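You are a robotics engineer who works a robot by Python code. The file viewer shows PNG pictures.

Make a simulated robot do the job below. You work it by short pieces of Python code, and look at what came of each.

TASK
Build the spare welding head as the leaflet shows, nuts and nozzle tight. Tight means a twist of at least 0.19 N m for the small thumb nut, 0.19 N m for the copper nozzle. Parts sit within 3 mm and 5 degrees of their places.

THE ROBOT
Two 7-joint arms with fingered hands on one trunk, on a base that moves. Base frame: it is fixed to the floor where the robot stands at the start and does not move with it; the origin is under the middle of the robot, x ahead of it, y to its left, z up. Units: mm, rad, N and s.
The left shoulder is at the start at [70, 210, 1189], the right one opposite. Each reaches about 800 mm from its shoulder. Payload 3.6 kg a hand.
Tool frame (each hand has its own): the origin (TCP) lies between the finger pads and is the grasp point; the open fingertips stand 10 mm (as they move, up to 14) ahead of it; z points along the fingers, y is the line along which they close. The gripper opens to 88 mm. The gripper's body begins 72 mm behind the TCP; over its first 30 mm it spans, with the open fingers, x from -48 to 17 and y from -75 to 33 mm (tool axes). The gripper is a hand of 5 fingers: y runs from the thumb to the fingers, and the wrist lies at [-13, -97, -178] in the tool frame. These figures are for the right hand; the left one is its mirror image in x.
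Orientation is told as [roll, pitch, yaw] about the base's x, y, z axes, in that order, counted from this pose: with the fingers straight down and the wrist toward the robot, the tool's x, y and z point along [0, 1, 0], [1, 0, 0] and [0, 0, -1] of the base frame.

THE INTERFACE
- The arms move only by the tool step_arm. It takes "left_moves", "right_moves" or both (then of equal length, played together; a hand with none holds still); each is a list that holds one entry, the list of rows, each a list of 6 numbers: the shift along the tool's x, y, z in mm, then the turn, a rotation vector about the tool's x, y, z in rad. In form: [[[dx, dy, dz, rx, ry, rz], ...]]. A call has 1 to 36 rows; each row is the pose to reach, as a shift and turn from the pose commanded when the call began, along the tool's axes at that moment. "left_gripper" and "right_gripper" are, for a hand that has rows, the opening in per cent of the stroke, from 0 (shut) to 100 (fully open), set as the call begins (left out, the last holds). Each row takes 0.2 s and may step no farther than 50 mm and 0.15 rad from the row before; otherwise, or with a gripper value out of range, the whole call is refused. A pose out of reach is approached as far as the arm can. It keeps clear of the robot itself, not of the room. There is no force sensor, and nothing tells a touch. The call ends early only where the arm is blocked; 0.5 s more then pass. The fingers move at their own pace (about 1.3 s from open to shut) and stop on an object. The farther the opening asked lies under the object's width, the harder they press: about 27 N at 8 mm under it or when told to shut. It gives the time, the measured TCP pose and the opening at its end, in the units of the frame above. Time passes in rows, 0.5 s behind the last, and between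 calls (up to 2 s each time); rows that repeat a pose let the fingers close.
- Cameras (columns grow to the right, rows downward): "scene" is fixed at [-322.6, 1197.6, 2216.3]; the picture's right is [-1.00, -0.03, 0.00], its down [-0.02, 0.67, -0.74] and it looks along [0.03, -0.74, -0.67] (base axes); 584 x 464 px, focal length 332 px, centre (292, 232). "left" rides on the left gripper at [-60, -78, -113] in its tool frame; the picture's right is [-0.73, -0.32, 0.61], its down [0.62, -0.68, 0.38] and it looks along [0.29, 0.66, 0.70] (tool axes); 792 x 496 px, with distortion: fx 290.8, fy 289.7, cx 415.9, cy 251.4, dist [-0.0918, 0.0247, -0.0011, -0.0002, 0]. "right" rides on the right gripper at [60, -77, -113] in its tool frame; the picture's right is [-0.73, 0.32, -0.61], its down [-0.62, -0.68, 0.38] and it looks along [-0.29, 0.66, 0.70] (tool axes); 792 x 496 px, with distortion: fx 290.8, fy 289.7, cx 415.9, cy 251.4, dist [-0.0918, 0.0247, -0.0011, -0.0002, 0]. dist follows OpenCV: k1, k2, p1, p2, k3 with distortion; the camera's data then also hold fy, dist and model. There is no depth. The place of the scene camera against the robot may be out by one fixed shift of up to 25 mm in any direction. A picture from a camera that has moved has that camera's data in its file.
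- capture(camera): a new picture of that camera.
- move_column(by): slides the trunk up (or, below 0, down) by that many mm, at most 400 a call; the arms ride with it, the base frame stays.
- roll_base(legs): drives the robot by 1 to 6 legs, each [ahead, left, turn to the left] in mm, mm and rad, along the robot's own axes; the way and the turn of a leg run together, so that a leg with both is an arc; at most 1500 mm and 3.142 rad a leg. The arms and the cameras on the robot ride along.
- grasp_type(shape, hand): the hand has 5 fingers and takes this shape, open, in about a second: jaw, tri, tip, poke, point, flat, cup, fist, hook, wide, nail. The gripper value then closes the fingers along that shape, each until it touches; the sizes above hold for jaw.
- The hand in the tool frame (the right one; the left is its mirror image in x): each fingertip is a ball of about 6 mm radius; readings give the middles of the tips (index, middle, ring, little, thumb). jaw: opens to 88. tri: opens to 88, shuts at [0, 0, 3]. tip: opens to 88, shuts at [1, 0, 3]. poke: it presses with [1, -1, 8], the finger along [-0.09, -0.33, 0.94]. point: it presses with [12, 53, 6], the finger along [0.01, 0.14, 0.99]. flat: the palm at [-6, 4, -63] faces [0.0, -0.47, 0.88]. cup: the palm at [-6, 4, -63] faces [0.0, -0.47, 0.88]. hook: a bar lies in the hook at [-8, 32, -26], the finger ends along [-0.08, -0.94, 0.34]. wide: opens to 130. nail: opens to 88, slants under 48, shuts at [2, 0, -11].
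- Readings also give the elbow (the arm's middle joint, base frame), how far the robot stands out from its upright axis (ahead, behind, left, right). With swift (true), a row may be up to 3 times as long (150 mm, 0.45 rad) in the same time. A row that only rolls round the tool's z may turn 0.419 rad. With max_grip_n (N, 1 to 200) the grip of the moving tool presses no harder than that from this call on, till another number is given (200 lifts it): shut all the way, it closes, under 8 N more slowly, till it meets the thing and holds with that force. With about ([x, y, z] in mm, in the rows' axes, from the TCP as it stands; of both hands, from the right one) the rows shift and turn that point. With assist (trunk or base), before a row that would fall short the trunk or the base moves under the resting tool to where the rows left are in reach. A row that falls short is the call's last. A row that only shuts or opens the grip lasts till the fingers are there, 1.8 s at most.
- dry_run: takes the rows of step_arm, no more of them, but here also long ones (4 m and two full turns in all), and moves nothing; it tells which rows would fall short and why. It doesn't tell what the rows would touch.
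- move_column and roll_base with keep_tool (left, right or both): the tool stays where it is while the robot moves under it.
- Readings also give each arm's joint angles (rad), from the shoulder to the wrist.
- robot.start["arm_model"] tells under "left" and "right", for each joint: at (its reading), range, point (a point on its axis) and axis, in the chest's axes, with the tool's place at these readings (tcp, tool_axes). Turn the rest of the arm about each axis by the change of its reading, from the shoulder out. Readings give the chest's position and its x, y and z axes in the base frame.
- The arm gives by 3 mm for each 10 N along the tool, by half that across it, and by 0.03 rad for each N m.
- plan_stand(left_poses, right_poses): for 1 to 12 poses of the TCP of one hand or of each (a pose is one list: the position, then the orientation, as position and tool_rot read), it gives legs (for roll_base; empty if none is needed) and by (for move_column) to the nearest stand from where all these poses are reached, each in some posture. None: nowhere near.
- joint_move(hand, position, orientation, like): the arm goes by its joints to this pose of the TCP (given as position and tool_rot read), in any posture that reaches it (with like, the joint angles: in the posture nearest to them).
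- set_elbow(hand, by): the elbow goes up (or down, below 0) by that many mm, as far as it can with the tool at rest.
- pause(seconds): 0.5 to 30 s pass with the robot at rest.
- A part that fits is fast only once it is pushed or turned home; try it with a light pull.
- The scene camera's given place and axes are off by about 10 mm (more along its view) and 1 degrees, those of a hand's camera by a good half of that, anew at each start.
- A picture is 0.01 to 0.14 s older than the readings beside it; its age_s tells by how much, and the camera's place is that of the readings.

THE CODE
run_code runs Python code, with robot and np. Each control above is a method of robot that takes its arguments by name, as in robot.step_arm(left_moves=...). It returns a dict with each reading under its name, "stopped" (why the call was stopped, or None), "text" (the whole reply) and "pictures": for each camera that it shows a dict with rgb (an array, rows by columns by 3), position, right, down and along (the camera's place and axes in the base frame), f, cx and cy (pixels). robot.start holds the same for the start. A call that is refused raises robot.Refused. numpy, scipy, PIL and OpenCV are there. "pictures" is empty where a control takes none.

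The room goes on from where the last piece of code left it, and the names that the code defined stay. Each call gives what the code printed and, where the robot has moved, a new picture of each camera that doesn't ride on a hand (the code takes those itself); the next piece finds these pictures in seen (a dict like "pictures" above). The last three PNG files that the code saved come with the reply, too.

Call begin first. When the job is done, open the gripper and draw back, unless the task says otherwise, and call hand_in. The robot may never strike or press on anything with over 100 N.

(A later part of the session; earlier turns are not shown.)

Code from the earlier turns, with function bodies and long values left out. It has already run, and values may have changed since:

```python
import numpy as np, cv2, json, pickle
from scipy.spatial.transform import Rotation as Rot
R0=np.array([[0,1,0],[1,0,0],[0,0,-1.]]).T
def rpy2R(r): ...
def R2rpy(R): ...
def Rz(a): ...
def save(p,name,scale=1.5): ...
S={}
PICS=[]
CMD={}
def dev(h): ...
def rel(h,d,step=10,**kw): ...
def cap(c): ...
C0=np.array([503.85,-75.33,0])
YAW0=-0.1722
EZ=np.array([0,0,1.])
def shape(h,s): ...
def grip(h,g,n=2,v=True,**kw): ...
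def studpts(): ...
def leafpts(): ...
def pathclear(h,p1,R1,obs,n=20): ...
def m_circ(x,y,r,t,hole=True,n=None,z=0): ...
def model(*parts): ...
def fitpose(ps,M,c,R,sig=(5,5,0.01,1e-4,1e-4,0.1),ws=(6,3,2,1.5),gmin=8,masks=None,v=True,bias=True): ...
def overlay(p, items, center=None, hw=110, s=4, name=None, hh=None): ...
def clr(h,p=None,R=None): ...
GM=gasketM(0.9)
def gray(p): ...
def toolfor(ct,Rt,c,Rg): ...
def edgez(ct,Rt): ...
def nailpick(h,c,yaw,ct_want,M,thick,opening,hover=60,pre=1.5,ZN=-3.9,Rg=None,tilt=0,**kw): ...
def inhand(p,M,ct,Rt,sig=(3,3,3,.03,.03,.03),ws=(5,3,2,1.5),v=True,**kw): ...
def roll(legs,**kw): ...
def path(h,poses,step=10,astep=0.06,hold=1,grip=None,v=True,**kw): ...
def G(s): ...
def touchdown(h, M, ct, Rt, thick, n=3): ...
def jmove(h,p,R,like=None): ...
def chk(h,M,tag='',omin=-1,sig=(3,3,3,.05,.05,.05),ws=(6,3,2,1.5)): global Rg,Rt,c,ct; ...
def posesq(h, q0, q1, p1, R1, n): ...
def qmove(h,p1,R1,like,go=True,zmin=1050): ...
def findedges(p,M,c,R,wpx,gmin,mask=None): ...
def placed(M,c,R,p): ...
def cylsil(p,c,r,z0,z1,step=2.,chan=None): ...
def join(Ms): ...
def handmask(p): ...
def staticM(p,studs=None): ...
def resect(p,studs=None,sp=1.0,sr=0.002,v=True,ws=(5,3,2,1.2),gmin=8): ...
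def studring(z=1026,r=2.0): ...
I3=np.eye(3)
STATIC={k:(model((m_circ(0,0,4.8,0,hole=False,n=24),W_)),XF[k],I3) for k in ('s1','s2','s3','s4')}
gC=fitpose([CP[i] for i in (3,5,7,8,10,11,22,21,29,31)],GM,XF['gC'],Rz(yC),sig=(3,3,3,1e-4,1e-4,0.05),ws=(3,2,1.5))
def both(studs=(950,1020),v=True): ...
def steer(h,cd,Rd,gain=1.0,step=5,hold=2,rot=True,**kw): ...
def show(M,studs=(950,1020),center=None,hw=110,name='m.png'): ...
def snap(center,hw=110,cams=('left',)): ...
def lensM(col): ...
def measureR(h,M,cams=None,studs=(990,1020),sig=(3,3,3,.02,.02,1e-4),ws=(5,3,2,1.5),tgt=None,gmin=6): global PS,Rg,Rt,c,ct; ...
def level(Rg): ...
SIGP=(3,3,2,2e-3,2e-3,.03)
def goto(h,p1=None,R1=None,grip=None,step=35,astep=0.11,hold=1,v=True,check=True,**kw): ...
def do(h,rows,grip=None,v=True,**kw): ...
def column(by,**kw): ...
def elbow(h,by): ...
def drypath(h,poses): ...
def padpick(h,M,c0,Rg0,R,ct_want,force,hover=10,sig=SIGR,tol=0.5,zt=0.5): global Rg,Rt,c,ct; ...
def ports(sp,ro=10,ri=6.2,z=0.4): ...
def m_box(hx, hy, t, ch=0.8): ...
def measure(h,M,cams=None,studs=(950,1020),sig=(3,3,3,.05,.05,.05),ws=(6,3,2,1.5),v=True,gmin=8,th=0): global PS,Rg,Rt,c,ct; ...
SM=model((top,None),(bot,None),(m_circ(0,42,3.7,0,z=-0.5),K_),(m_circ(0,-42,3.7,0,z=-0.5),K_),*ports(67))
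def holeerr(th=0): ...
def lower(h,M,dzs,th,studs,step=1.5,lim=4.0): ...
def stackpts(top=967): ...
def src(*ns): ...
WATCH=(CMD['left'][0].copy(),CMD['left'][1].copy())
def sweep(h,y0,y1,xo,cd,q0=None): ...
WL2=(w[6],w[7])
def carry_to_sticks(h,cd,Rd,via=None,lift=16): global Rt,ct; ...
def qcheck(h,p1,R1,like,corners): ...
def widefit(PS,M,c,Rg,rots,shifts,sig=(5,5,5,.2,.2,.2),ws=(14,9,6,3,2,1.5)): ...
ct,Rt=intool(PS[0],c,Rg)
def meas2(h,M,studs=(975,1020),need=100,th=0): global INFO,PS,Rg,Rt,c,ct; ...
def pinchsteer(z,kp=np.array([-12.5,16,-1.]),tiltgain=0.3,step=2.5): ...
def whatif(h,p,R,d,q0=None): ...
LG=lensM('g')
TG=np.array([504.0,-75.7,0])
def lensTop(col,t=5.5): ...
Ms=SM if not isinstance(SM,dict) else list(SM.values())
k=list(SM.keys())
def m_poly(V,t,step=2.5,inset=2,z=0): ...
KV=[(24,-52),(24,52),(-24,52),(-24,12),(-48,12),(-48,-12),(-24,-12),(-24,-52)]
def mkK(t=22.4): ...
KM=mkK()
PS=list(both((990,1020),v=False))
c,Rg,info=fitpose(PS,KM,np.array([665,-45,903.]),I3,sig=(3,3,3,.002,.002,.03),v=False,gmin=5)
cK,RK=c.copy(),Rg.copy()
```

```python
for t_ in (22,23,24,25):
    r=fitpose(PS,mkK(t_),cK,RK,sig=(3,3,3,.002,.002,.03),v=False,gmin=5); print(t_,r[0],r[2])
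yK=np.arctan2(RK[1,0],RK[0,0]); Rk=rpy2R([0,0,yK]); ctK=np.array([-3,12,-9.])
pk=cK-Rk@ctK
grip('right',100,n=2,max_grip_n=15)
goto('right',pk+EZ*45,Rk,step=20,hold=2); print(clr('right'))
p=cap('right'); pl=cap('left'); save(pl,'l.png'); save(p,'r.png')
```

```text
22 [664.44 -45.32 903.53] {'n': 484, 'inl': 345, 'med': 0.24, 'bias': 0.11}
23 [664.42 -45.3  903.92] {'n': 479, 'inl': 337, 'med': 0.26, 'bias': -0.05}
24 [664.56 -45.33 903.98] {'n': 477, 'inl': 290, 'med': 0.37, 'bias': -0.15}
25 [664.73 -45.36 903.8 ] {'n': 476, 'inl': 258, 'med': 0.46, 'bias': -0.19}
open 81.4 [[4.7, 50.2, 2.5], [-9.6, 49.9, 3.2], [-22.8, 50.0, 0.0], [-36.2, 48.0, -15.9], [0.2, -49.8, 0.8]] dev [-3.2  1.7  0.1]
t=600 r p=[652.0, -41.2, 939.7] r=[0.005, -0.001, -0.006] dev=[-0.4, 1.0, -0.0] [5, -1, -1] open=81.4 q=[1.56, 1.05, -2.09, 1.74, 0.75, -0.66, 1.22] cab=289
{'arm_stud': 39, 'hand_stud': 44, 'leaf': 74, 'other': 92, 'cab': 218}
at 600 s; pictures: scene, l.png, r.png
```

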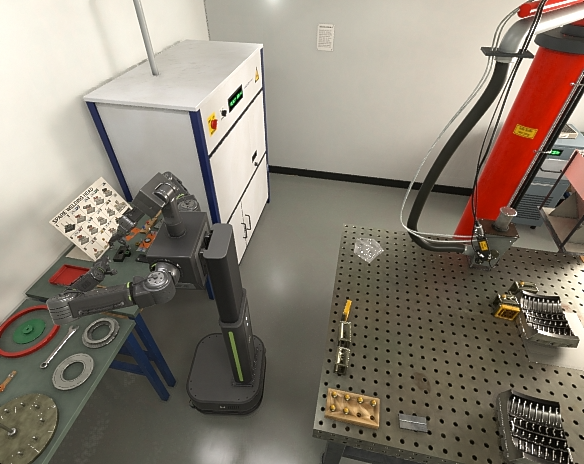

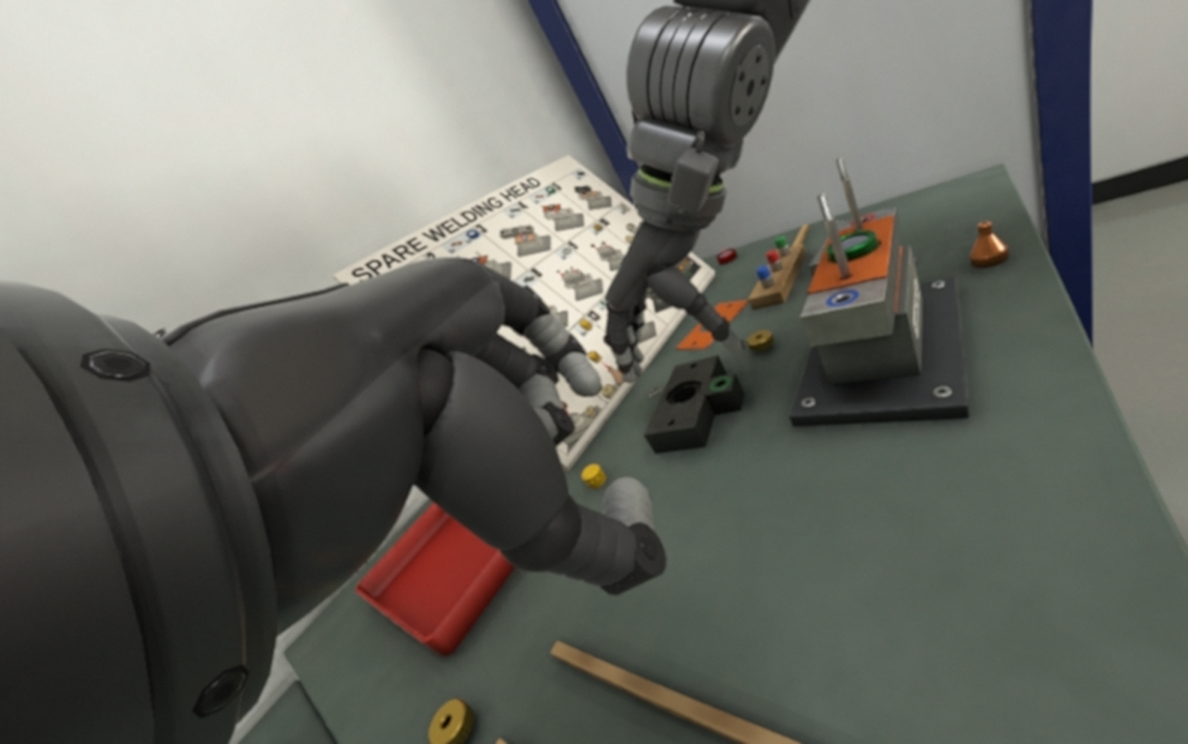

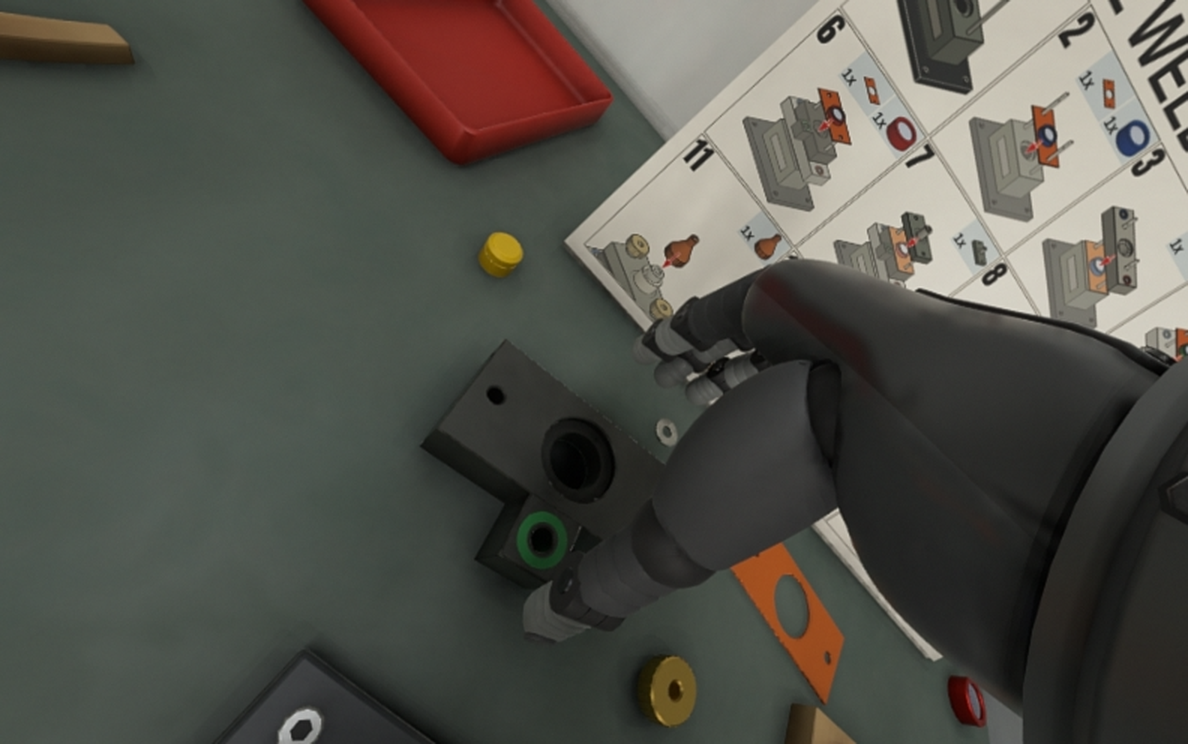

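```python
p=padpick('right',KM,cK,RK,Rk,ctK,18,hover=24,sig=SIGP); print(clr('right'))
save(cap('left'),'l.png')
rel('right',[0,0,6],step=3,hold=2,v=False); chk('right',KM,'lift')
rel('right',[0,0,14],step=7,hold=2,v=False); chk('right',KM,'lift')
overlay(PICS[-1],[(KM,c,Rg)],center=c,hw=130,s=3.5,name='m.png')
```

```text
settle [-4.3  12.92 15.77] [ 0.   -0.   -0.01] {'n': 181, 'inl': 141, 'med': 0.18, 'bias': 0.13}
 settle [-3.61 11.93 15.76] [ 0. -0. -0.] {'n': 181, 'inl': 140, 'med': 0.17, 'bias': 0.14}
 settle [-2.25 12.59 15.87] [ 0.   -0.   -0.01] {'n': 195, 'inl': 149, 'med': 0.18, 'bias': 0.13}
 settle [-2.77 12.09 -9.04] [ 0.   -0.   -0.01] {'n': 144, 'inl': 120, 'med': 0.16, 'bias': 0.3}
open 75.3 [[5.1, 41.2, 3.8], [-9.3, 40.4, 4.2], [-24.0, 40.0, -0.2], [-35.7, 39.1, -12.2], [1.6, -41.0, 4.2]] dev [-1.7  1.4  0.5]
{'arm_stud': 10, 'hand_stud': 8, 'leaf': 62, 'other': 101, 'cab': 228}
lift t=610.5 open=73.8 [-2.92 12.52 -8.59] [0.014, -0.004, 0.036] {'n': 123, 'inl': 85, 'med': 0.29, 'bias': 0.44} 
lift t=611.4 open=73.9 [-3.05 12.34 -8.46] [0.018, 0.024, 0.043] {'n': 119, 'inl': 95, 'med': 0.23, 'bias': 0.49}
at 611 s; pictures: scene, l.png, m.png
```

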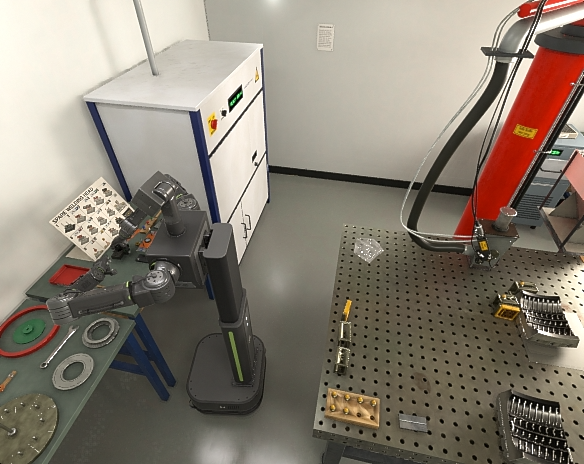

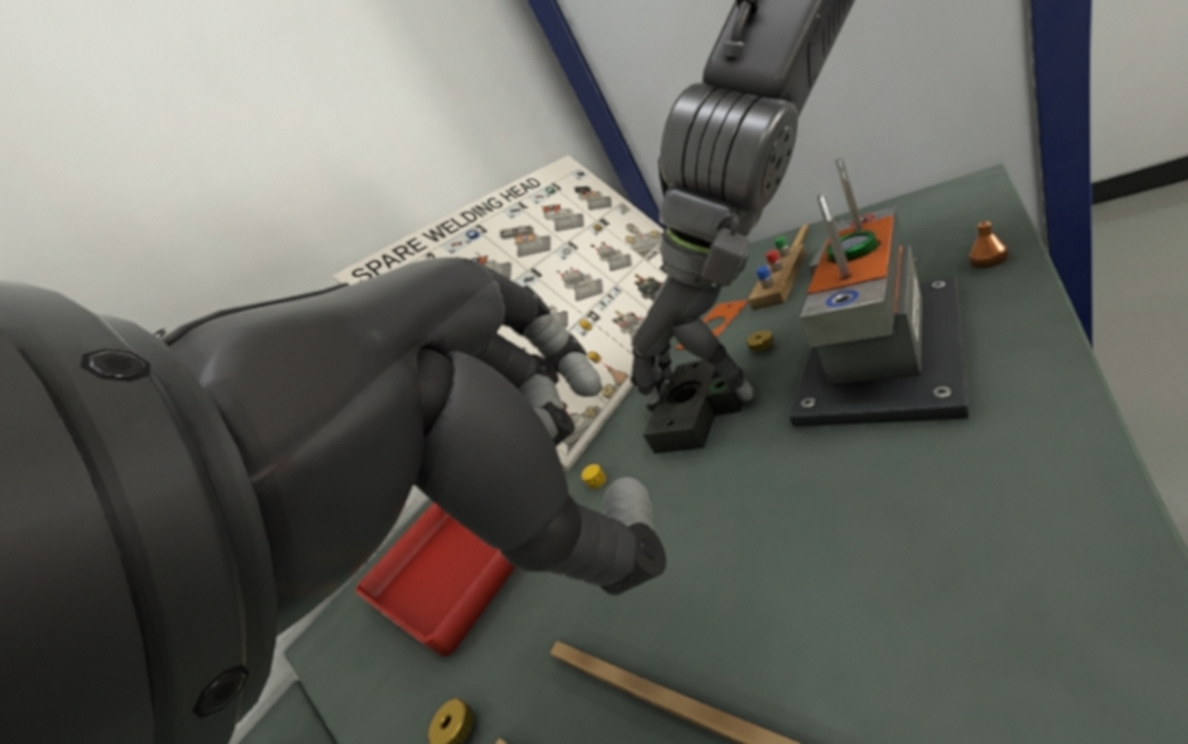

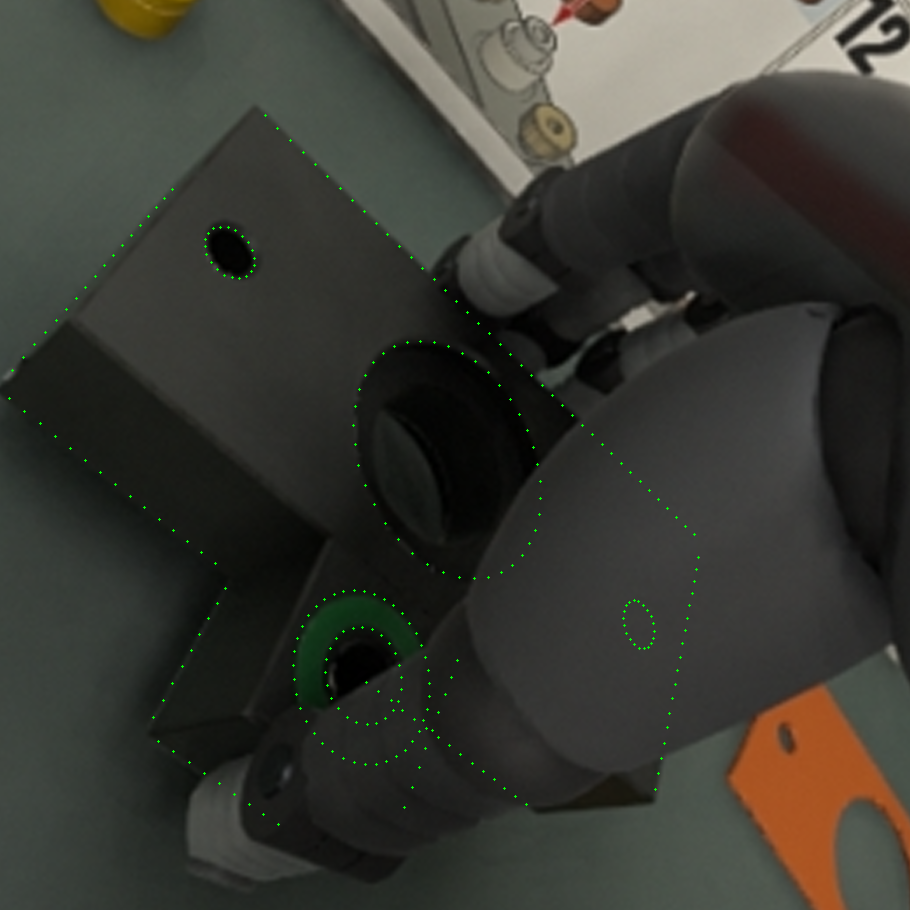

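```python
goto('right',CMD['right'][0]+[0,0,160],step=25,v=False); chk('right',KM,'up')
RKD=Rz(YAW0)
pT,RT=toolfor(ct,Rt,C0+EZ*1068,RKD); print(clr('right',pT,RT))
goto('right',pT+EZ*8,RT,step=25,astep=0.05,v=False)
goto('left',WATCH[0]+EZ*10,WATCH[1],step=35,v=False)
goto('right',pT-EZ*10,RT,step=8,hold=2,v=False)
measure('right',KM,studs=(975,1015),th=22.5,gmin=5); show(KM,hw=130); print(clr('right'))
```

```text
up t=613.4 open=74.4 [-2.87 12.34 -8.39] [0.024, 0.026, 0.028] {'n': 148, 'inl': 118, 'med': 0.2, 'bias': 0.41} 
{'arm_stud': 133, 'hand_stud': 41, 'leaf': 276, 'other': 201, 'cab': 136, 'ik': 0.0, 'q': [1.75, 1.67, -2.0, 2.45, 0.75, -1.1, 1.13]}
t=618.4 o=74.3 L [   0.27    0.13 1036.59] R [   0.      0.18 1035.36] up [0.003, -0.015] ct [-2.81 12.23 -7.86] tool-cmd [ 0.25 -0.22  1.07] {'n': 325, 'inl': 218, 'med': 0.26, 'bias': 0.1}
{'arm_stud': 125, 'hand_stud': 33, 'leaf': 271, 'other': 94, 'cab': 135}
at 618 s; pictures: scene, m.png
```

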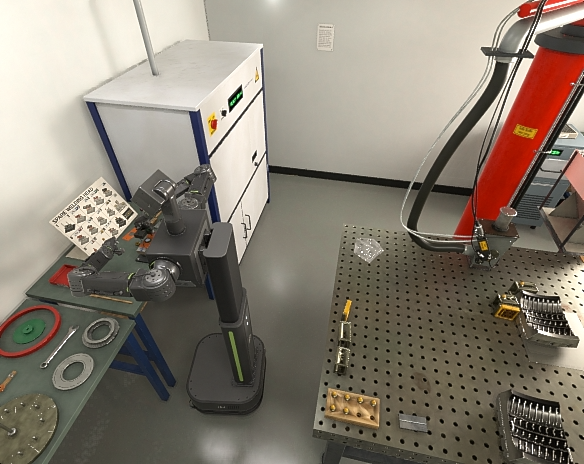

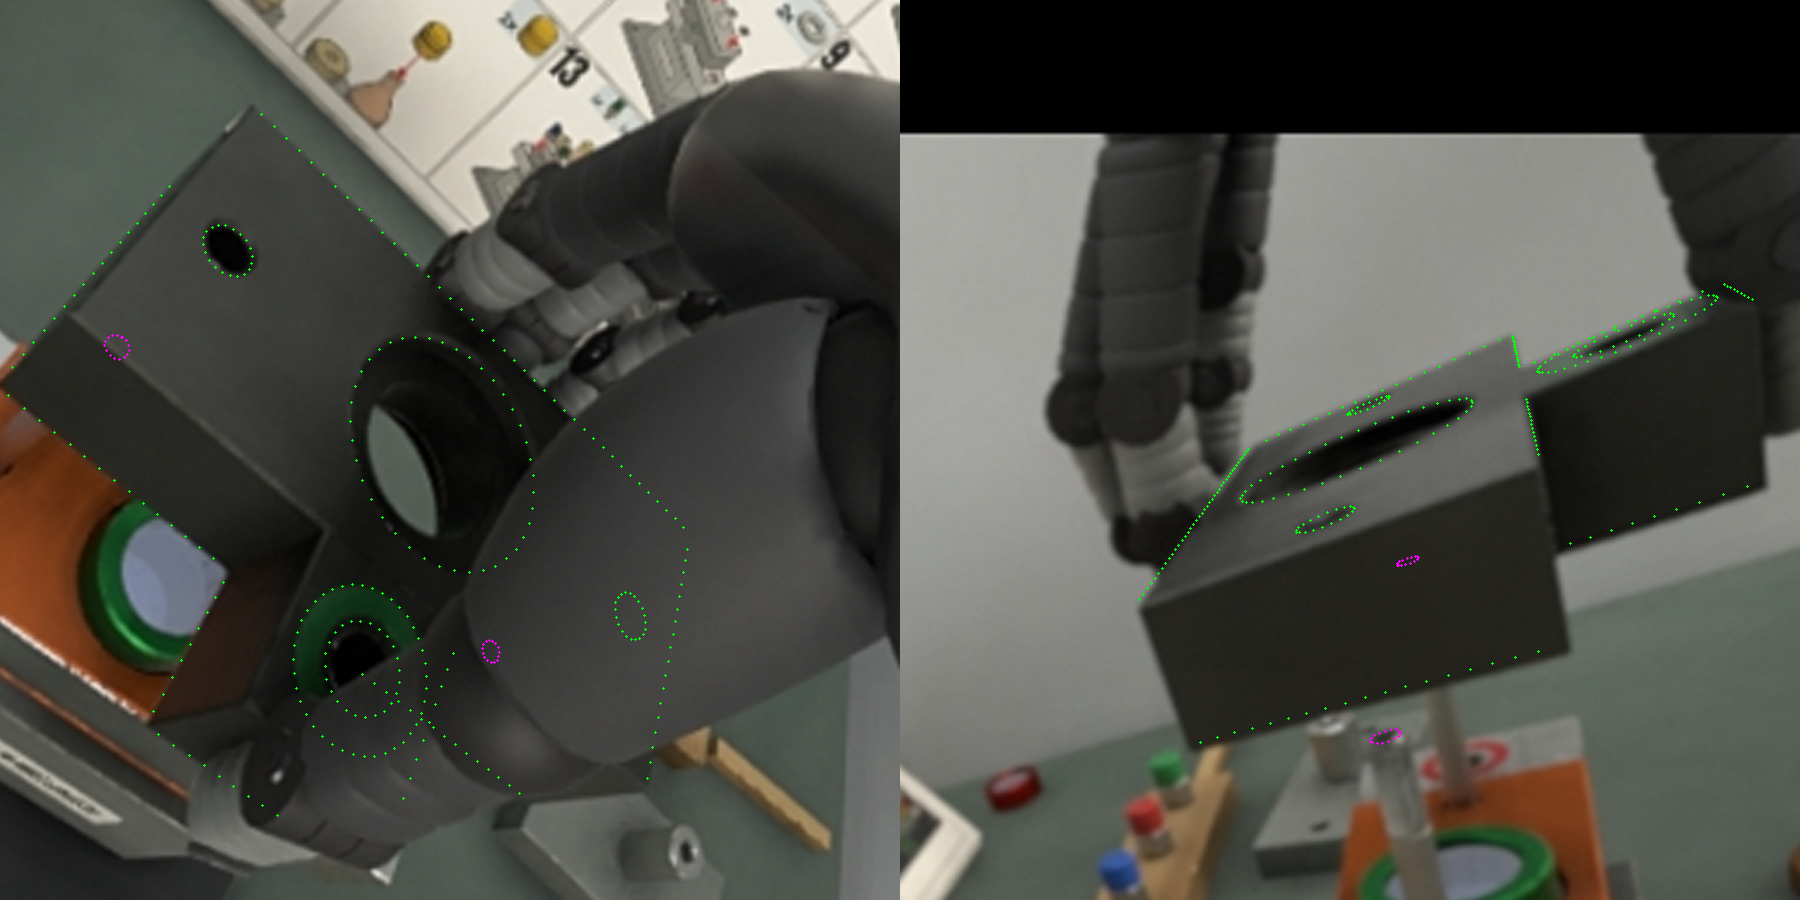

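```python
for k in range(3):
    steer('right',C0+EZ*1051,RKD,gain=1.0 if k==0 else 0.7,step=4); measure('right',KM,studs=(975,1015),th=22.5,gmin=5)
    if holeerr(22.5)<0.7: break
if holeerr(22.5)<0.9:
    ok=lower('right',KM,[3,3,4],22.5,(975,1008))
show(KM,hw=130)
```

```text
t=619.3 o=74.3 L [  -0.44   -0.48 1028.02] R [  -0.36   -0.49 1028.33] up [0.003, 0.003] ct [-3.03 12.11 -7.96] tool-cmd [ 0.08 -0.38  0.63] {'n': 336, 'inl': 206, 'med': 0.34, 'bias': 0.15}
t=620.3 o=74.3 L [  -0.35   -0.29 1024.94] R [  -0.07   -0.33 1025.49] up [0.001, 0.007] ct [-3.08 12.19 -7.78] tool-cmd [ 0.12 -0.1   0.87] {'n': 300, 'inl': 193, 'med': 0.26, 'bias': 0.09}
t=621.2 o=73.7 L [  -0.03   -0.56 1020.91] R [  -0.15   -0.5  1023.45] up [0.0, 0.031] ct [-2.85 12.16 -7.65] tool-cmd [ 0.22 -0.02  0.95] {'n': 324, 'inl': 186, 'med': 0.39, 'bias': 0.24}
t=622.3 o=73.7 L [  -0.3    -0.47 1016.75] R [  -0.15   -0.45 1019.62] up [0.008, 0.033] ct [-2.9  12.32 -7.65] tool-cmd [0.12 0.17 0.92] {'n': 319, 'inl': 177, 'med': 0.4, 'bias': 0.29}
at 622 s; pictures: scene, m.png
```

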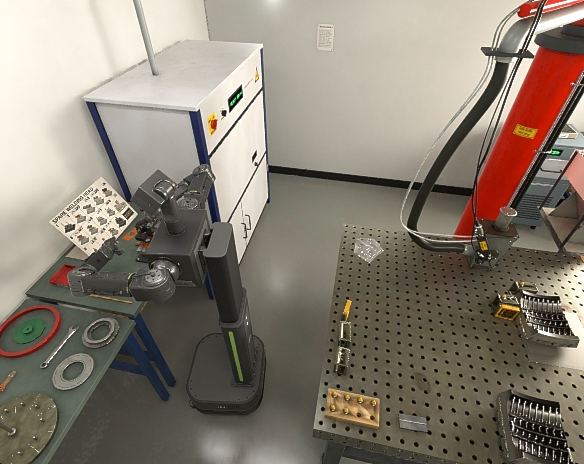

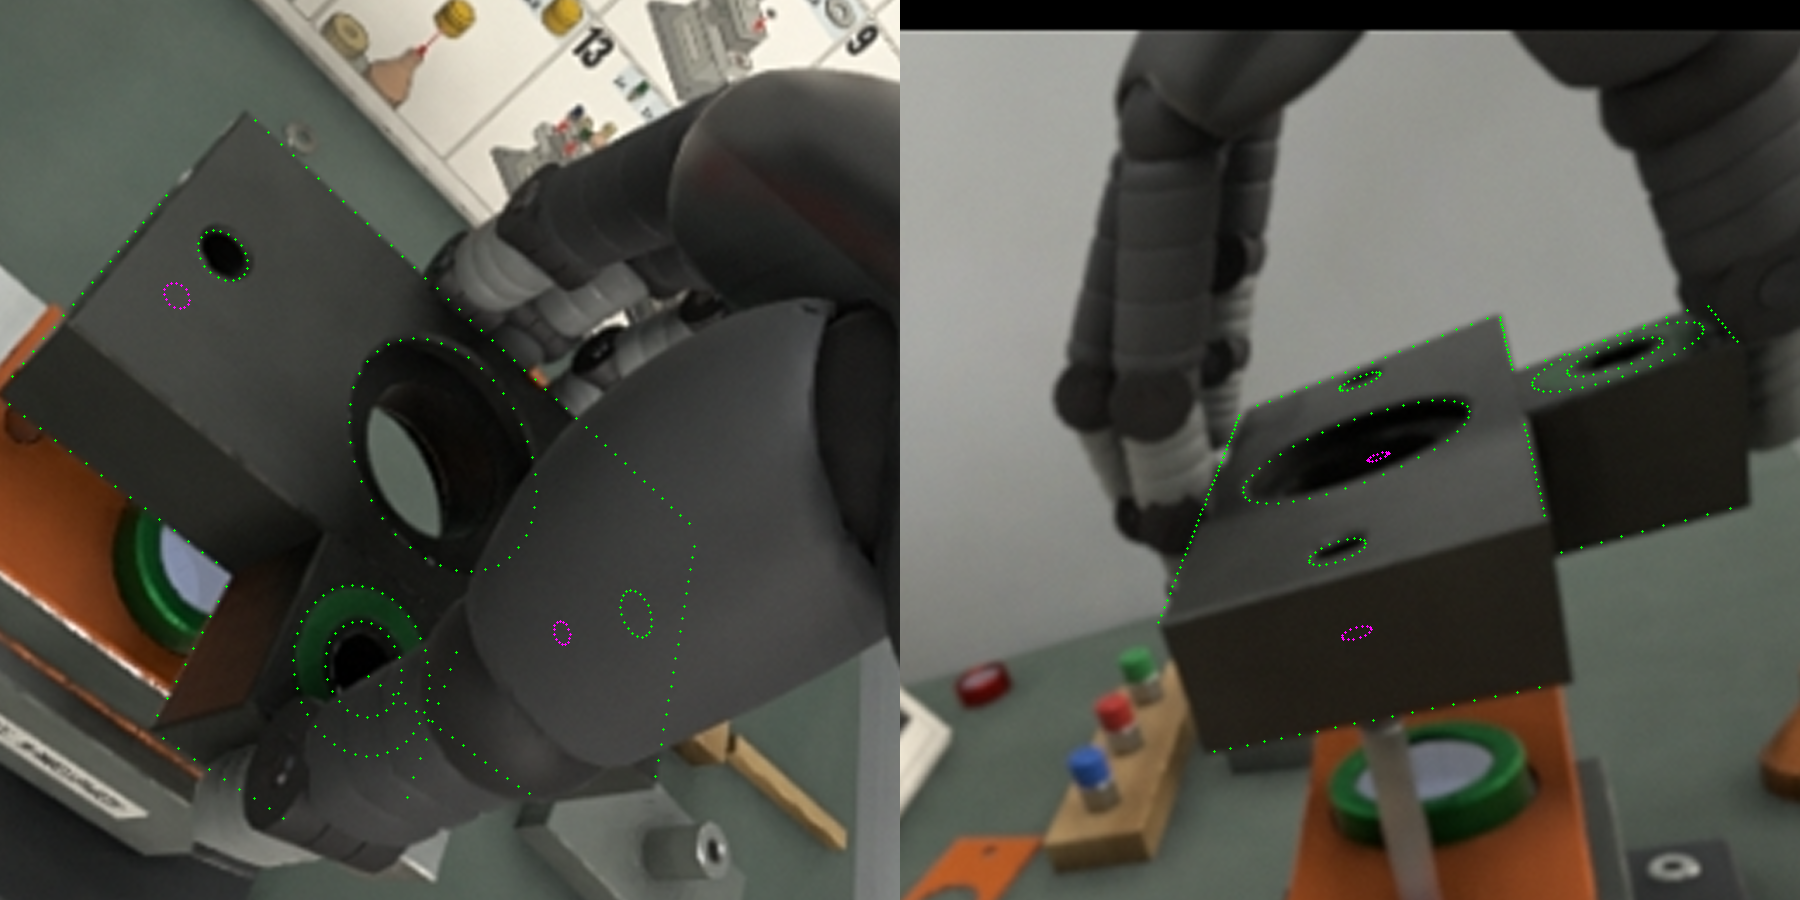

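```python
steer('right',C0+EZ*1037+[0,-0.1,0],RKD,gain=1.0,step=2); measure('right',KM,studs=(975,1008),th=22.5,gmin=5)
for z in (1027,1015,1004):
    if np.abs(Rg[:2,2]).max()>0.035: print('tilted'); break
    P0,Rc=CMD['right']
    steer('right',np.r_[c[:2]+0.5*(TG[:2]-c[:2]),z],Rot.from_rotvec(0.6*Rot.from_matrix(RKD@Rg.T).as_rotvec()).as_matrix()@Rg,step=3); measure('right',KM,studs=None,th=22.5,gmin=5)
    if c[2]>z+2.5: print('held up'); break
show(KM,hw=130)
```

```text
t=623.2 o=73.7 L [  -0.59   -0.1  1014.95] R [  -0.17   -0.17 1015.04] up [0.001, 0.001] ct [-3.15 12.23 -7.63] tool-cmd [-0.14  0.32  1.46] {'n': 327, 'inl': 193, 'med': 0.36, 'bias': 0.05}
t=624.5 o=73.9 L [  -0.41   -0.18 1002.78] R [   0.31   -0.3  1003.93] up [0.003, 0.013] ct [-3.14 12.35 -7.3 ] tool-cmd [-0.12  0.72  0.65] {'n': 303, 'inl': 173, 'med': 0.39, 'bias': -0.05}
t=625.9 o=74.3 L [  0.57  -0.42 992.48] R [  0.35  -0.38 991.74] up [0.002, -0.009] ct [-3.17 12.79 -6.74] tool-cmd [-0.14  0.35  0.8 ] {'n': 316, 'inl': 178, 'med': 0.39, 'bias': 0.29}
t=627.2 o=74.3 L [  0.07  -0.4  981.45] R [  0.54  -0.48 981.18] up [0.005, -0.004] ct [-3.18 12.98 -6.53] tool-cmd [-0.28  0.31  0.83] {'n': 343, 'inl': 196, 'med': 0.39, 'bias': 0.35}
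at 627 s; pictures: scene, m.png
```

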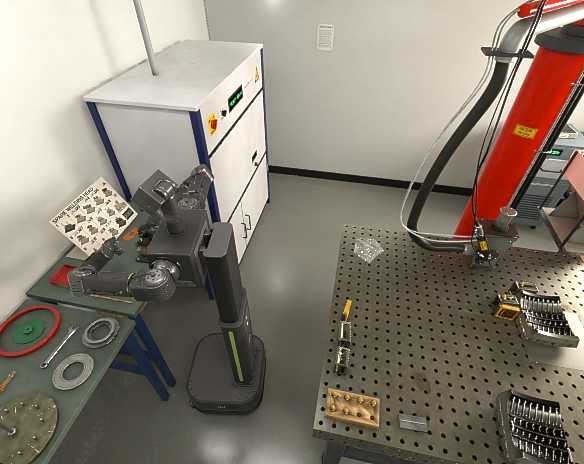

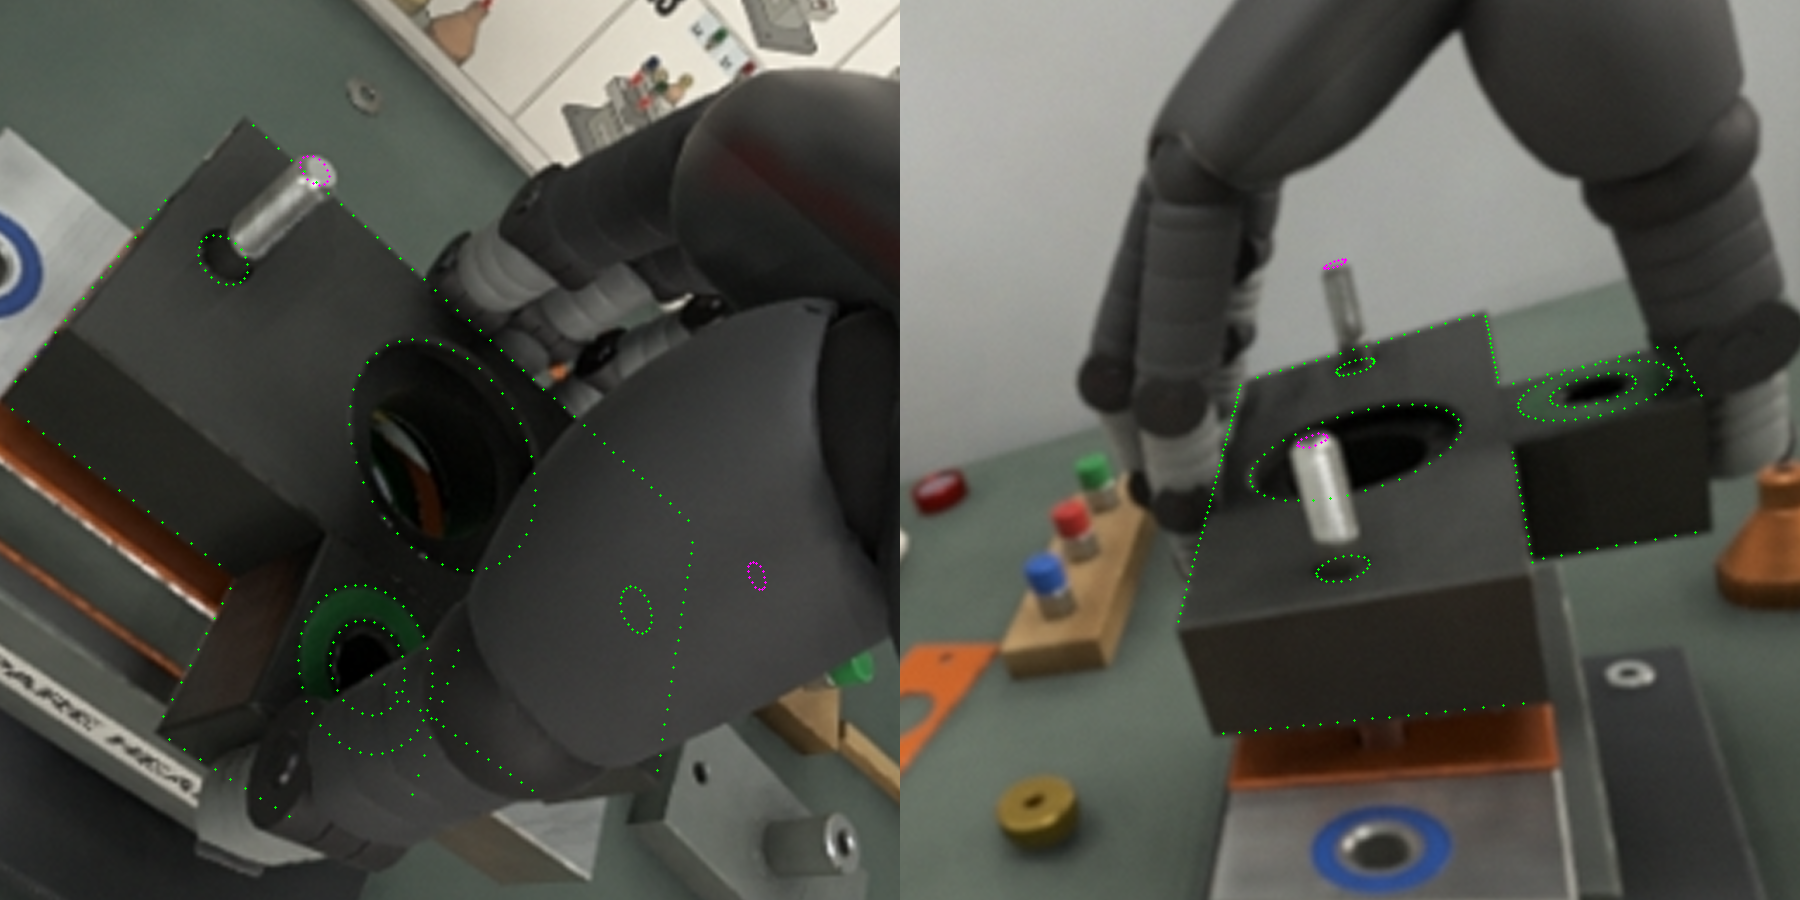

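```python
rel('right',[0.1,0.4,-3],step=1.5,hold=2,v=False); measure('right',KM,studs=None,th=22.5,gmin=5)
for k in range(4):
    dz=min(3,c[2]-22.5-970.2)
    if dz<0.5: break
    z0=c[2]
    if not lower('right',KM,[dz],22.5,None,lim=3.0): break
    if z0-c[2]<0.4*dz: print('not sinking'); break
show(KM,hw=130)
```

```text
t=628.3 o=74.3 L [  0.36  -0.31 979.52] R [ -0.19  -0.21 979.77] up [0.008, 0.002] ct [-3.52 12.37 -7.17] tool-cmd [0.14 0.47 1.57] {'n': 333, 'inl': 166, 'med': 0.5, 'bias': -0.02}
t=629.2 o=74.6 L [  0.21  -0.12 976.17] R [ -0.26  -0.03 975.44] up [0.008, -0.01] ct [-3.7  12.56 -6.81] tool-cmd [-0.11  0.62  1.05] {'n': 276, 'inl': 163, 'med': 0.42, 'bias': 0.01}
t=630.1 o=74.6 L [ -0.18  -0.09 972.85] R [ -0.    -0.12 973.04] up [0.012, 0.0] ct [-3.67 12.64 -6.91] tool-cmd [-0.19  0.79  1.1 ] {'n': 291, 'inl': 171, 'med': 0.39, 'bias': 0.06}
t=631.1 o=71.9 L [ -0.25   0.04 971.02] R [ -0.35   0.06 970.39] up [0.006, -0.009] ct [-6.24 12.76 -4.73] tool-cmd [-0.34  3.29  3.75] {'n': 303, 'inl': 165, 'med': 0.44, 'bias': 0.09}
HELD UP
at 631 s; pictures: scene, m.png
```

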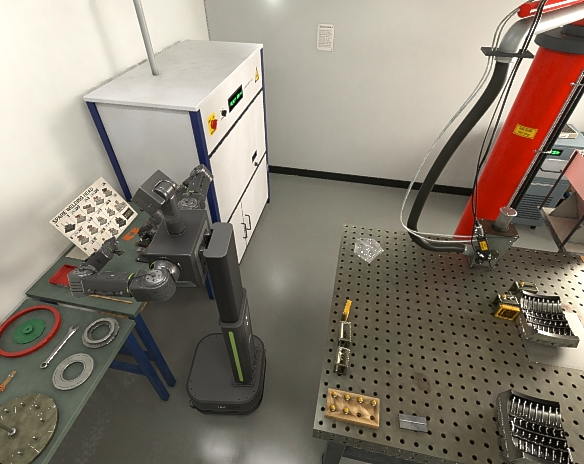

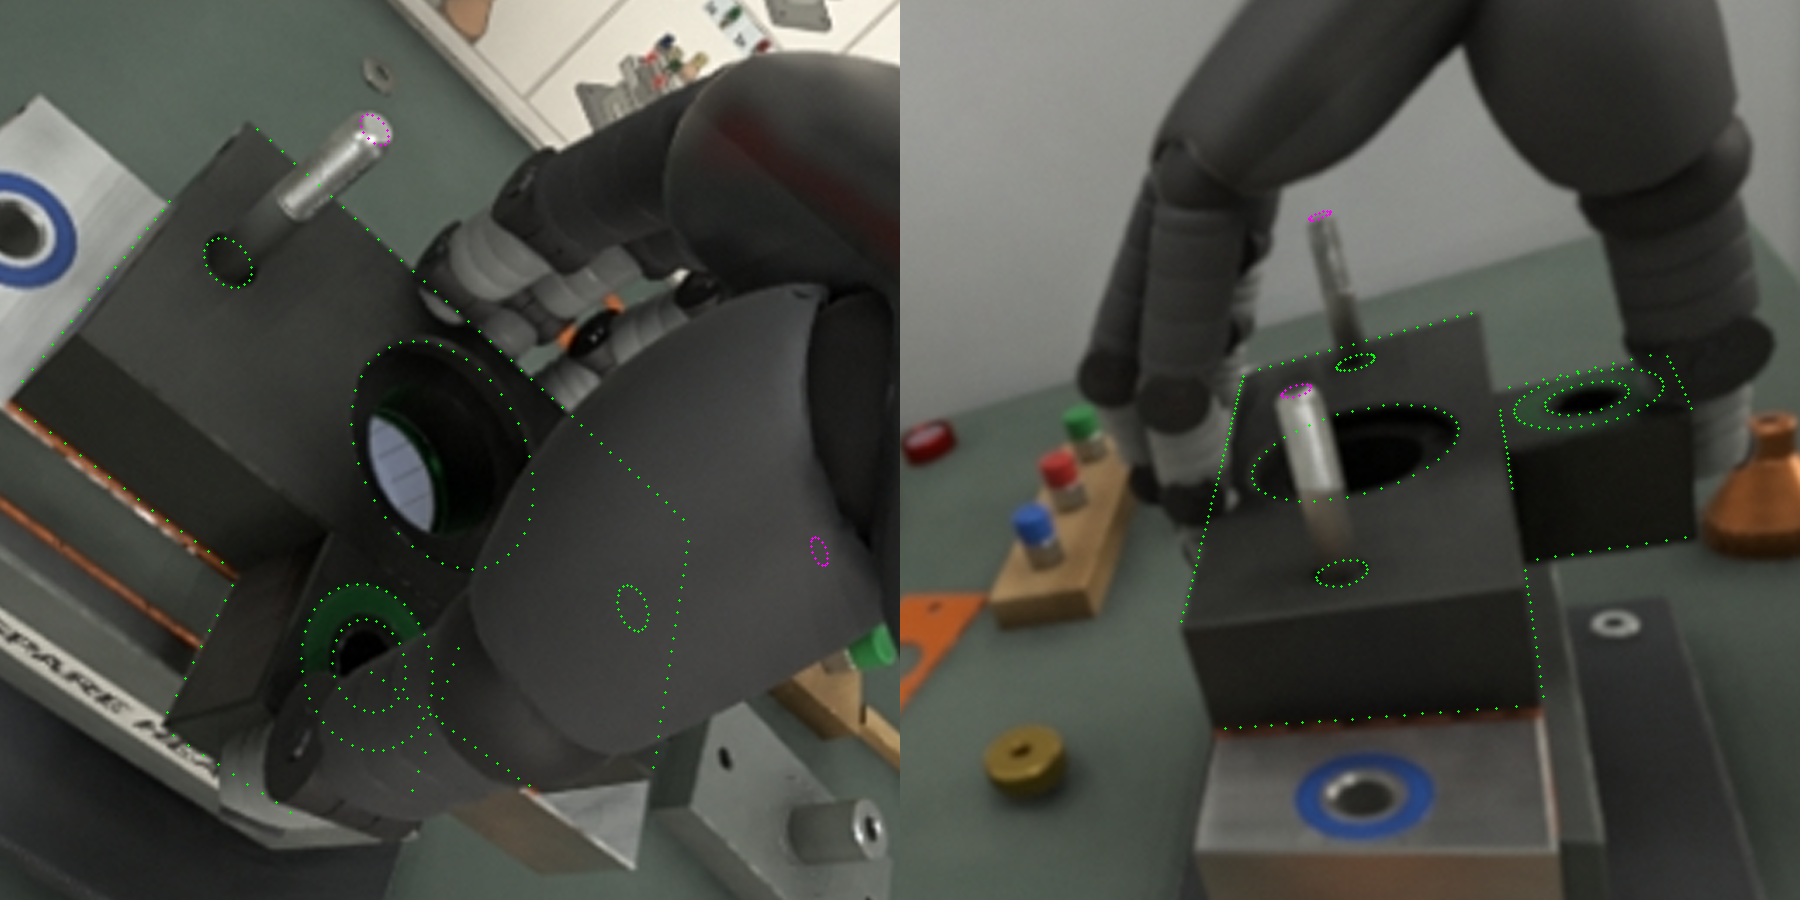

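```python
print(dev('right'),S['right_fingertips'])
do('right',[[0,0,-2,0,0,0]]*3,100,v=True)
rel('right',[0,0,30],step=8,hold=1)
rel('right',[0,0,30],step=15,hold=1,v=False)
PS=list(both((1000,1020),v=False)); c,Rg,info=fitpose(PS,KM,C0+EZ*993,RKD,sig=(3,3,3,.03,.03,.03),v=False,gmin=5); print(c,Rot.from_matrix(RKD.T@Rg).as_rotvec()*1e3,info)
show(KM,hw=110)
```

```text
(array([0.14, 1.45, 3.58]), array([ 0.01, -0.  ,  0.  ])) [[4.8, 38.5, 4.2], [-7.8, 38.8, 3.3], [-23.8, 39.0, 1.1], [-34.3, 37.5, -11.7], [-2.9, -36.9, 4.9]]
t=632 r p=[491.4, -70.5, 987.4] r=[0.001, -0.032, -0.149] dev=[-1.0, 0.2, 1.1] [5, 2, 1] open=85.7 q=[1.54, 1.58, -2.09, 2.37, 0.44, -0.94, 1.37] cab=209
t=634 r p=[493.1, -70.0, 1016.6] r=[0.001, -0.032, -0.149] dev=[0.7, 0.7, 0.3] [5, 2, 1] open=85.9 q=[1.58, 1.63, -2.01, 2.41, 0.56, -0.99, 1.28] cab=206
[503.59 -75.84 993.03] [ 4.76 -2.54 -5.03] {'n': 454, 'inl': 287, 'med': 0.33, 'bias': 0.16}
at 634 s; pictures: scene, m.png
```

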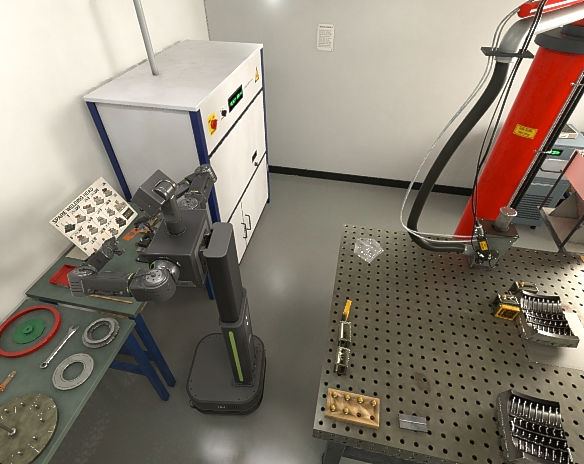

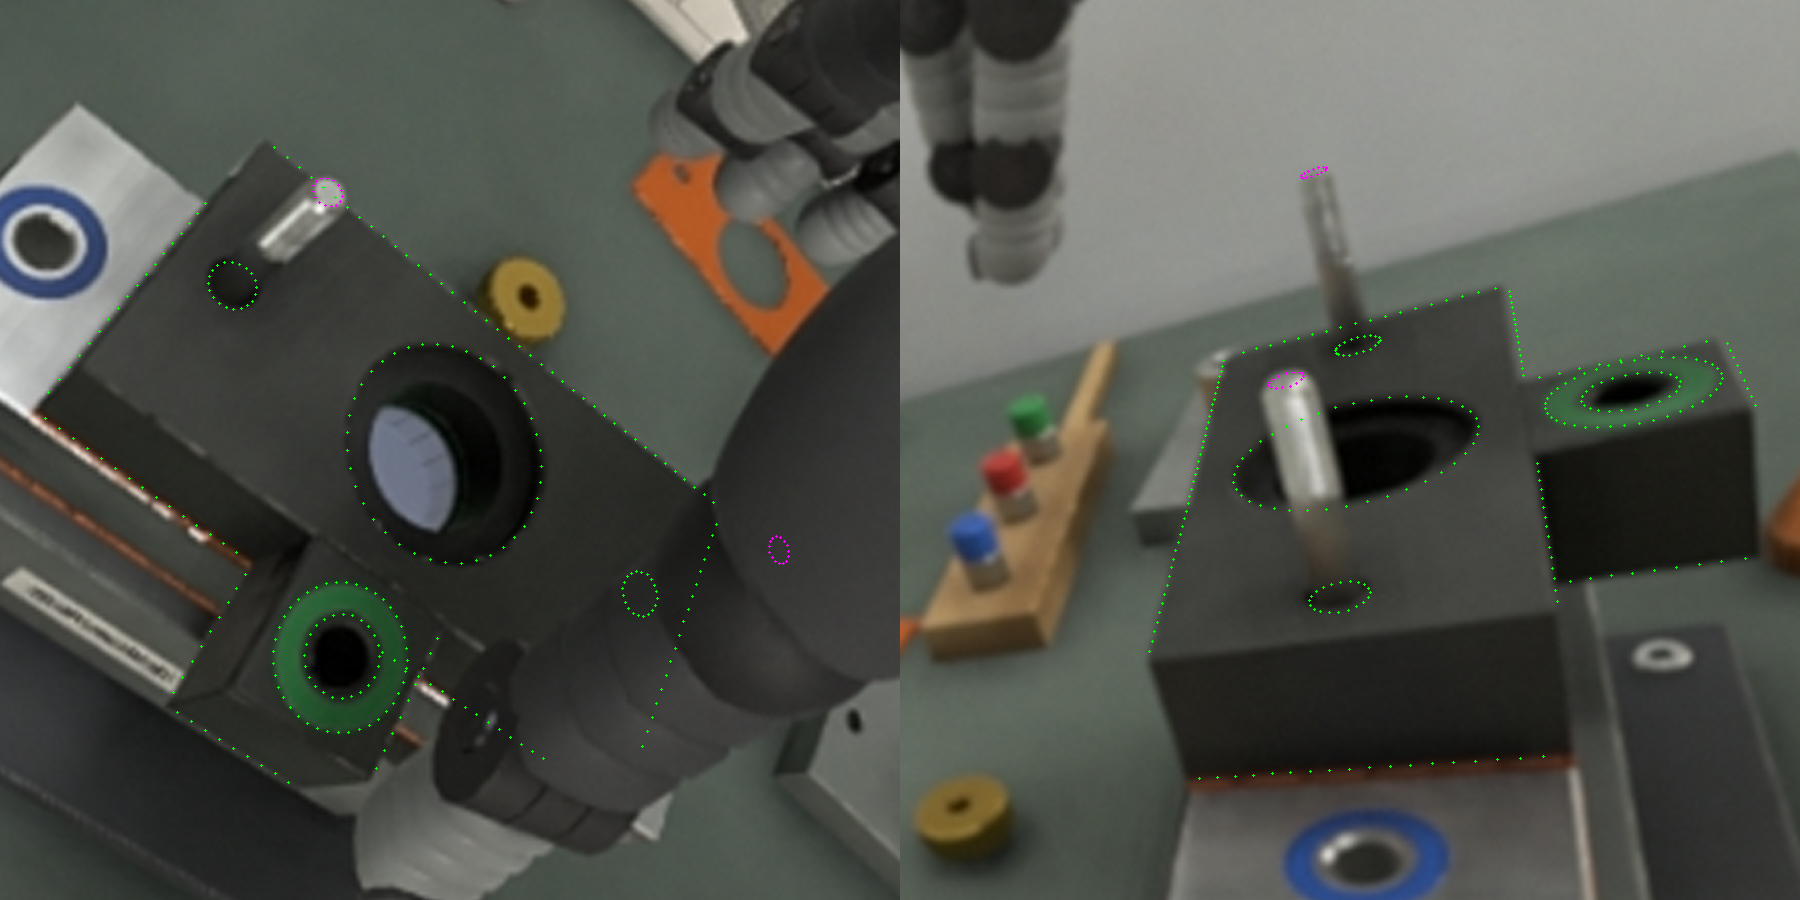

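```python
kb=(c.copy(),Rg.copy()); STATIC.pop('g2',None); STATIC['kb']=(KM,*kb)
rel('right',[0,0,45],step=25,hold=0,v=False)
path('left',[(WL2[0]+[0,-40,45],WL2[1],45),(WL2[0],None,30)],astep=0.12,hold=0,v=False)
shape('right','nail')
cC,RC=gC[0],gC[1]; yC=np.arctan2(RC[1,0],RC[0,0]); y0=yC+np.pi/2; y1=YAW0+np.pi/2
pkC=cC-rpy2R([0,0,y0])@[1.5,34.6,0]; pkC[2]=876; print(pkC,y0)
for pp,yy in ((pkC,y0),([668,-150,892],1.35),([665,-50,892],y1),([655,40,892],y1),([600,120,892],y1),([530,184,892],y1)):
    print(pp,clr('right',np.array(pp,float),[0,0,yy]))
print(pathclear('right',pkC+EZ*200,[0,0,y0],[studpts(),leafpts()]))
```

```text
[ 667.81 -250.43  876.  ] 1.1767830148200176
[ 667.81 -250.43  876.  ] {'arm_stud': 94, 'hand_stud': 178, 'leaf': 20, 'other': 513, 'cab': 136, 'ik': 44.3, 'q': [1.11, 0.74, -1.71, 0.19, -0.54, 1.21, 1.13]}
[668, -150, 892] {'arm_stud': 73, 'hand_stud': 111, 'leaf': 45, 'other': 469, 'cab': 235, 'ik': 11.0, 'q': [1.18, 0.61, -1.87, 0.19, 2.67, -1.34, -2.01]}
[665, -50, 892] {'arm_stud': 57, 'hand_stud': 68, 'leaf': 64, 'other': 370, 'cab': 295, 'ik': 0.0, 'q': [1.03, 0.73, -1.28, 0.78, 2.04, -1.19, -1.62]}
[655, 40, 892] {'arm_stud': 63, 'hand_stud': 44, 'leaf': 91, 'other': 283, 'cab': 293, 'ik': 0.0, 'q': [1.14, 0.75, -1.57, 1.1, 2.11, -0.92, -1.38]}
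[600, 120, 892] {'arm_stud': 39, 'hand_stud': 50, 'leaf': 176, 'other': 208, 'cab': 283, 'ik': 0.0, 'q': [1.19, 0.79, -1.72, 1.48, 1.91, -0.68, -1.01]}
[530, 184, 892] {'arm_stud': 56, 'hand_stud': 68, 'leaf': 252, 'other': 175, 'cab': 283, 'ik': 0.0, 'q': [1.19, 0.78, -1.8, 1.79, 1.48, -0.56, -0.49]}
[51, 117]
at 639 s; pictures: scene
```

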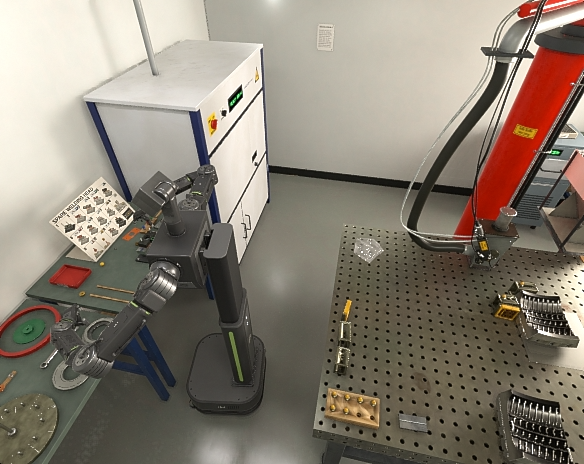

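```python
route=[(pkC,y0),([668,-150,892],1.3),([665,-50,892],y1),([655,40,892],y1),([600,120,892],y1),([530,184,892],y1)]
for d in ([0,-85,-50],[5,-110,-80]):
    d=np.array(d,float); print(d); q0=np.array([1.2,0.9,-1.6,0.8,2.0,-1.1,-1.6])
    for pp,yy in route:
        r=whatif('right',pp,[0,0,yy],d,q0); q0=np.array(r['q']); print('  ',r)
print(S['robot x, y, heading'],S['chest position'],{k:v for k,v in S.items() if 'stand' in k})
```

```text
[  0. -85. -50.]
   {'e': 0.0, 'q': [1.16, 0.74, -1.41, 0.38, 2.24, -1.31, -1.76], 'stud': 112, 'leaf': 20, 'cabA': 139, 'cabH': 136}
   {'e': 0.0, 'q': [1.18, 0.87, -1.46, 0.96, 2.15, -1.11, -1.47], 'stud': 106, 'leaf': 44, 'cabA': 179, 'cabH': 234}
   {'e': 0.0, 'q': [1.21, 0.79, -1.51, 1.16, 2.06, -1.01, -1.29], 'stud': 68, 'leaf': 64, 'cabA': 200, 'cabH': 333}
   {'e': 0.0, 'q': [1.24, 0.69, -1.58, 1.31, 1.94, -0.87, -1.04], 'stud': 44, 'leaf': 91, 'cabA': 226, 'cabH': 420}
   {'e': 0.0, 'q': [1.26, 0.66, -1.67, 1.59, 1.69, -0.72, -0.63], 'stud': 33, 'leaf': 176, 'cabA': 236, 'cabH': 490}
   {'e': 0.0, 'q': [1.21, 0.6, -1.68, 1.83, 1.3, -0.72, -0.16], 'stud': 36, 'leaf': 252, 'cabA': 251, 'cabH': 541}
[   5. -110.  -80.]
   {'e': 0.0, 'q': [1.2, 0.93, -1.47, 0.81, 2.22, -1.18, -1.54], 'stud': 161, 'leaf': 20, 'cabA': 139, 'cabH': 136}
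   {'e': 0.0, 'q': [1.25, 0.92, -1.51, 1.14, 2.13, -1.07, -1.33], 'stud': 106, 'leaf': 44, 'cabA': 142, 'cabH': 234}
   {'e': 0.0, 'q': [1.28, 0.81, -1.56, 1.28, 2.04, -0.99, -1.16], 'stud': 68, 'leaf': 64, 'cabA': 171, 'cabH': 333}
   {'e': 0.0, 'q': [1.31, 0.69, -1.62, 1.4, 1.92, -0.86, -0.91], 'stud': 44, 'leaf': 91, 'cabA': 205, 'cabH': 420}
   {'e': 0.0, 'q': [1.34, 0.62, -1.7, 1.65, 1.67, -0.73, -0.5], 'stud': 33, 'leaf': 176, 'cabA': 222, 'cabH': 490}
   {'e': 0.0, 'q': [1.3, 0.54, -1.7, 1.87, 1.29, -0.74, -0.04], 'stud': 30, 'leaf': 252, 'cabA': 245, 'cabH': 541}
[97.9, 267.8, -0.003] [103.0, 266.7, 1289.7] {'stands out': [579.0, 267.0, 508.0, 586.0]}
at 639 s; pictures: none, as the robot has not moved
```

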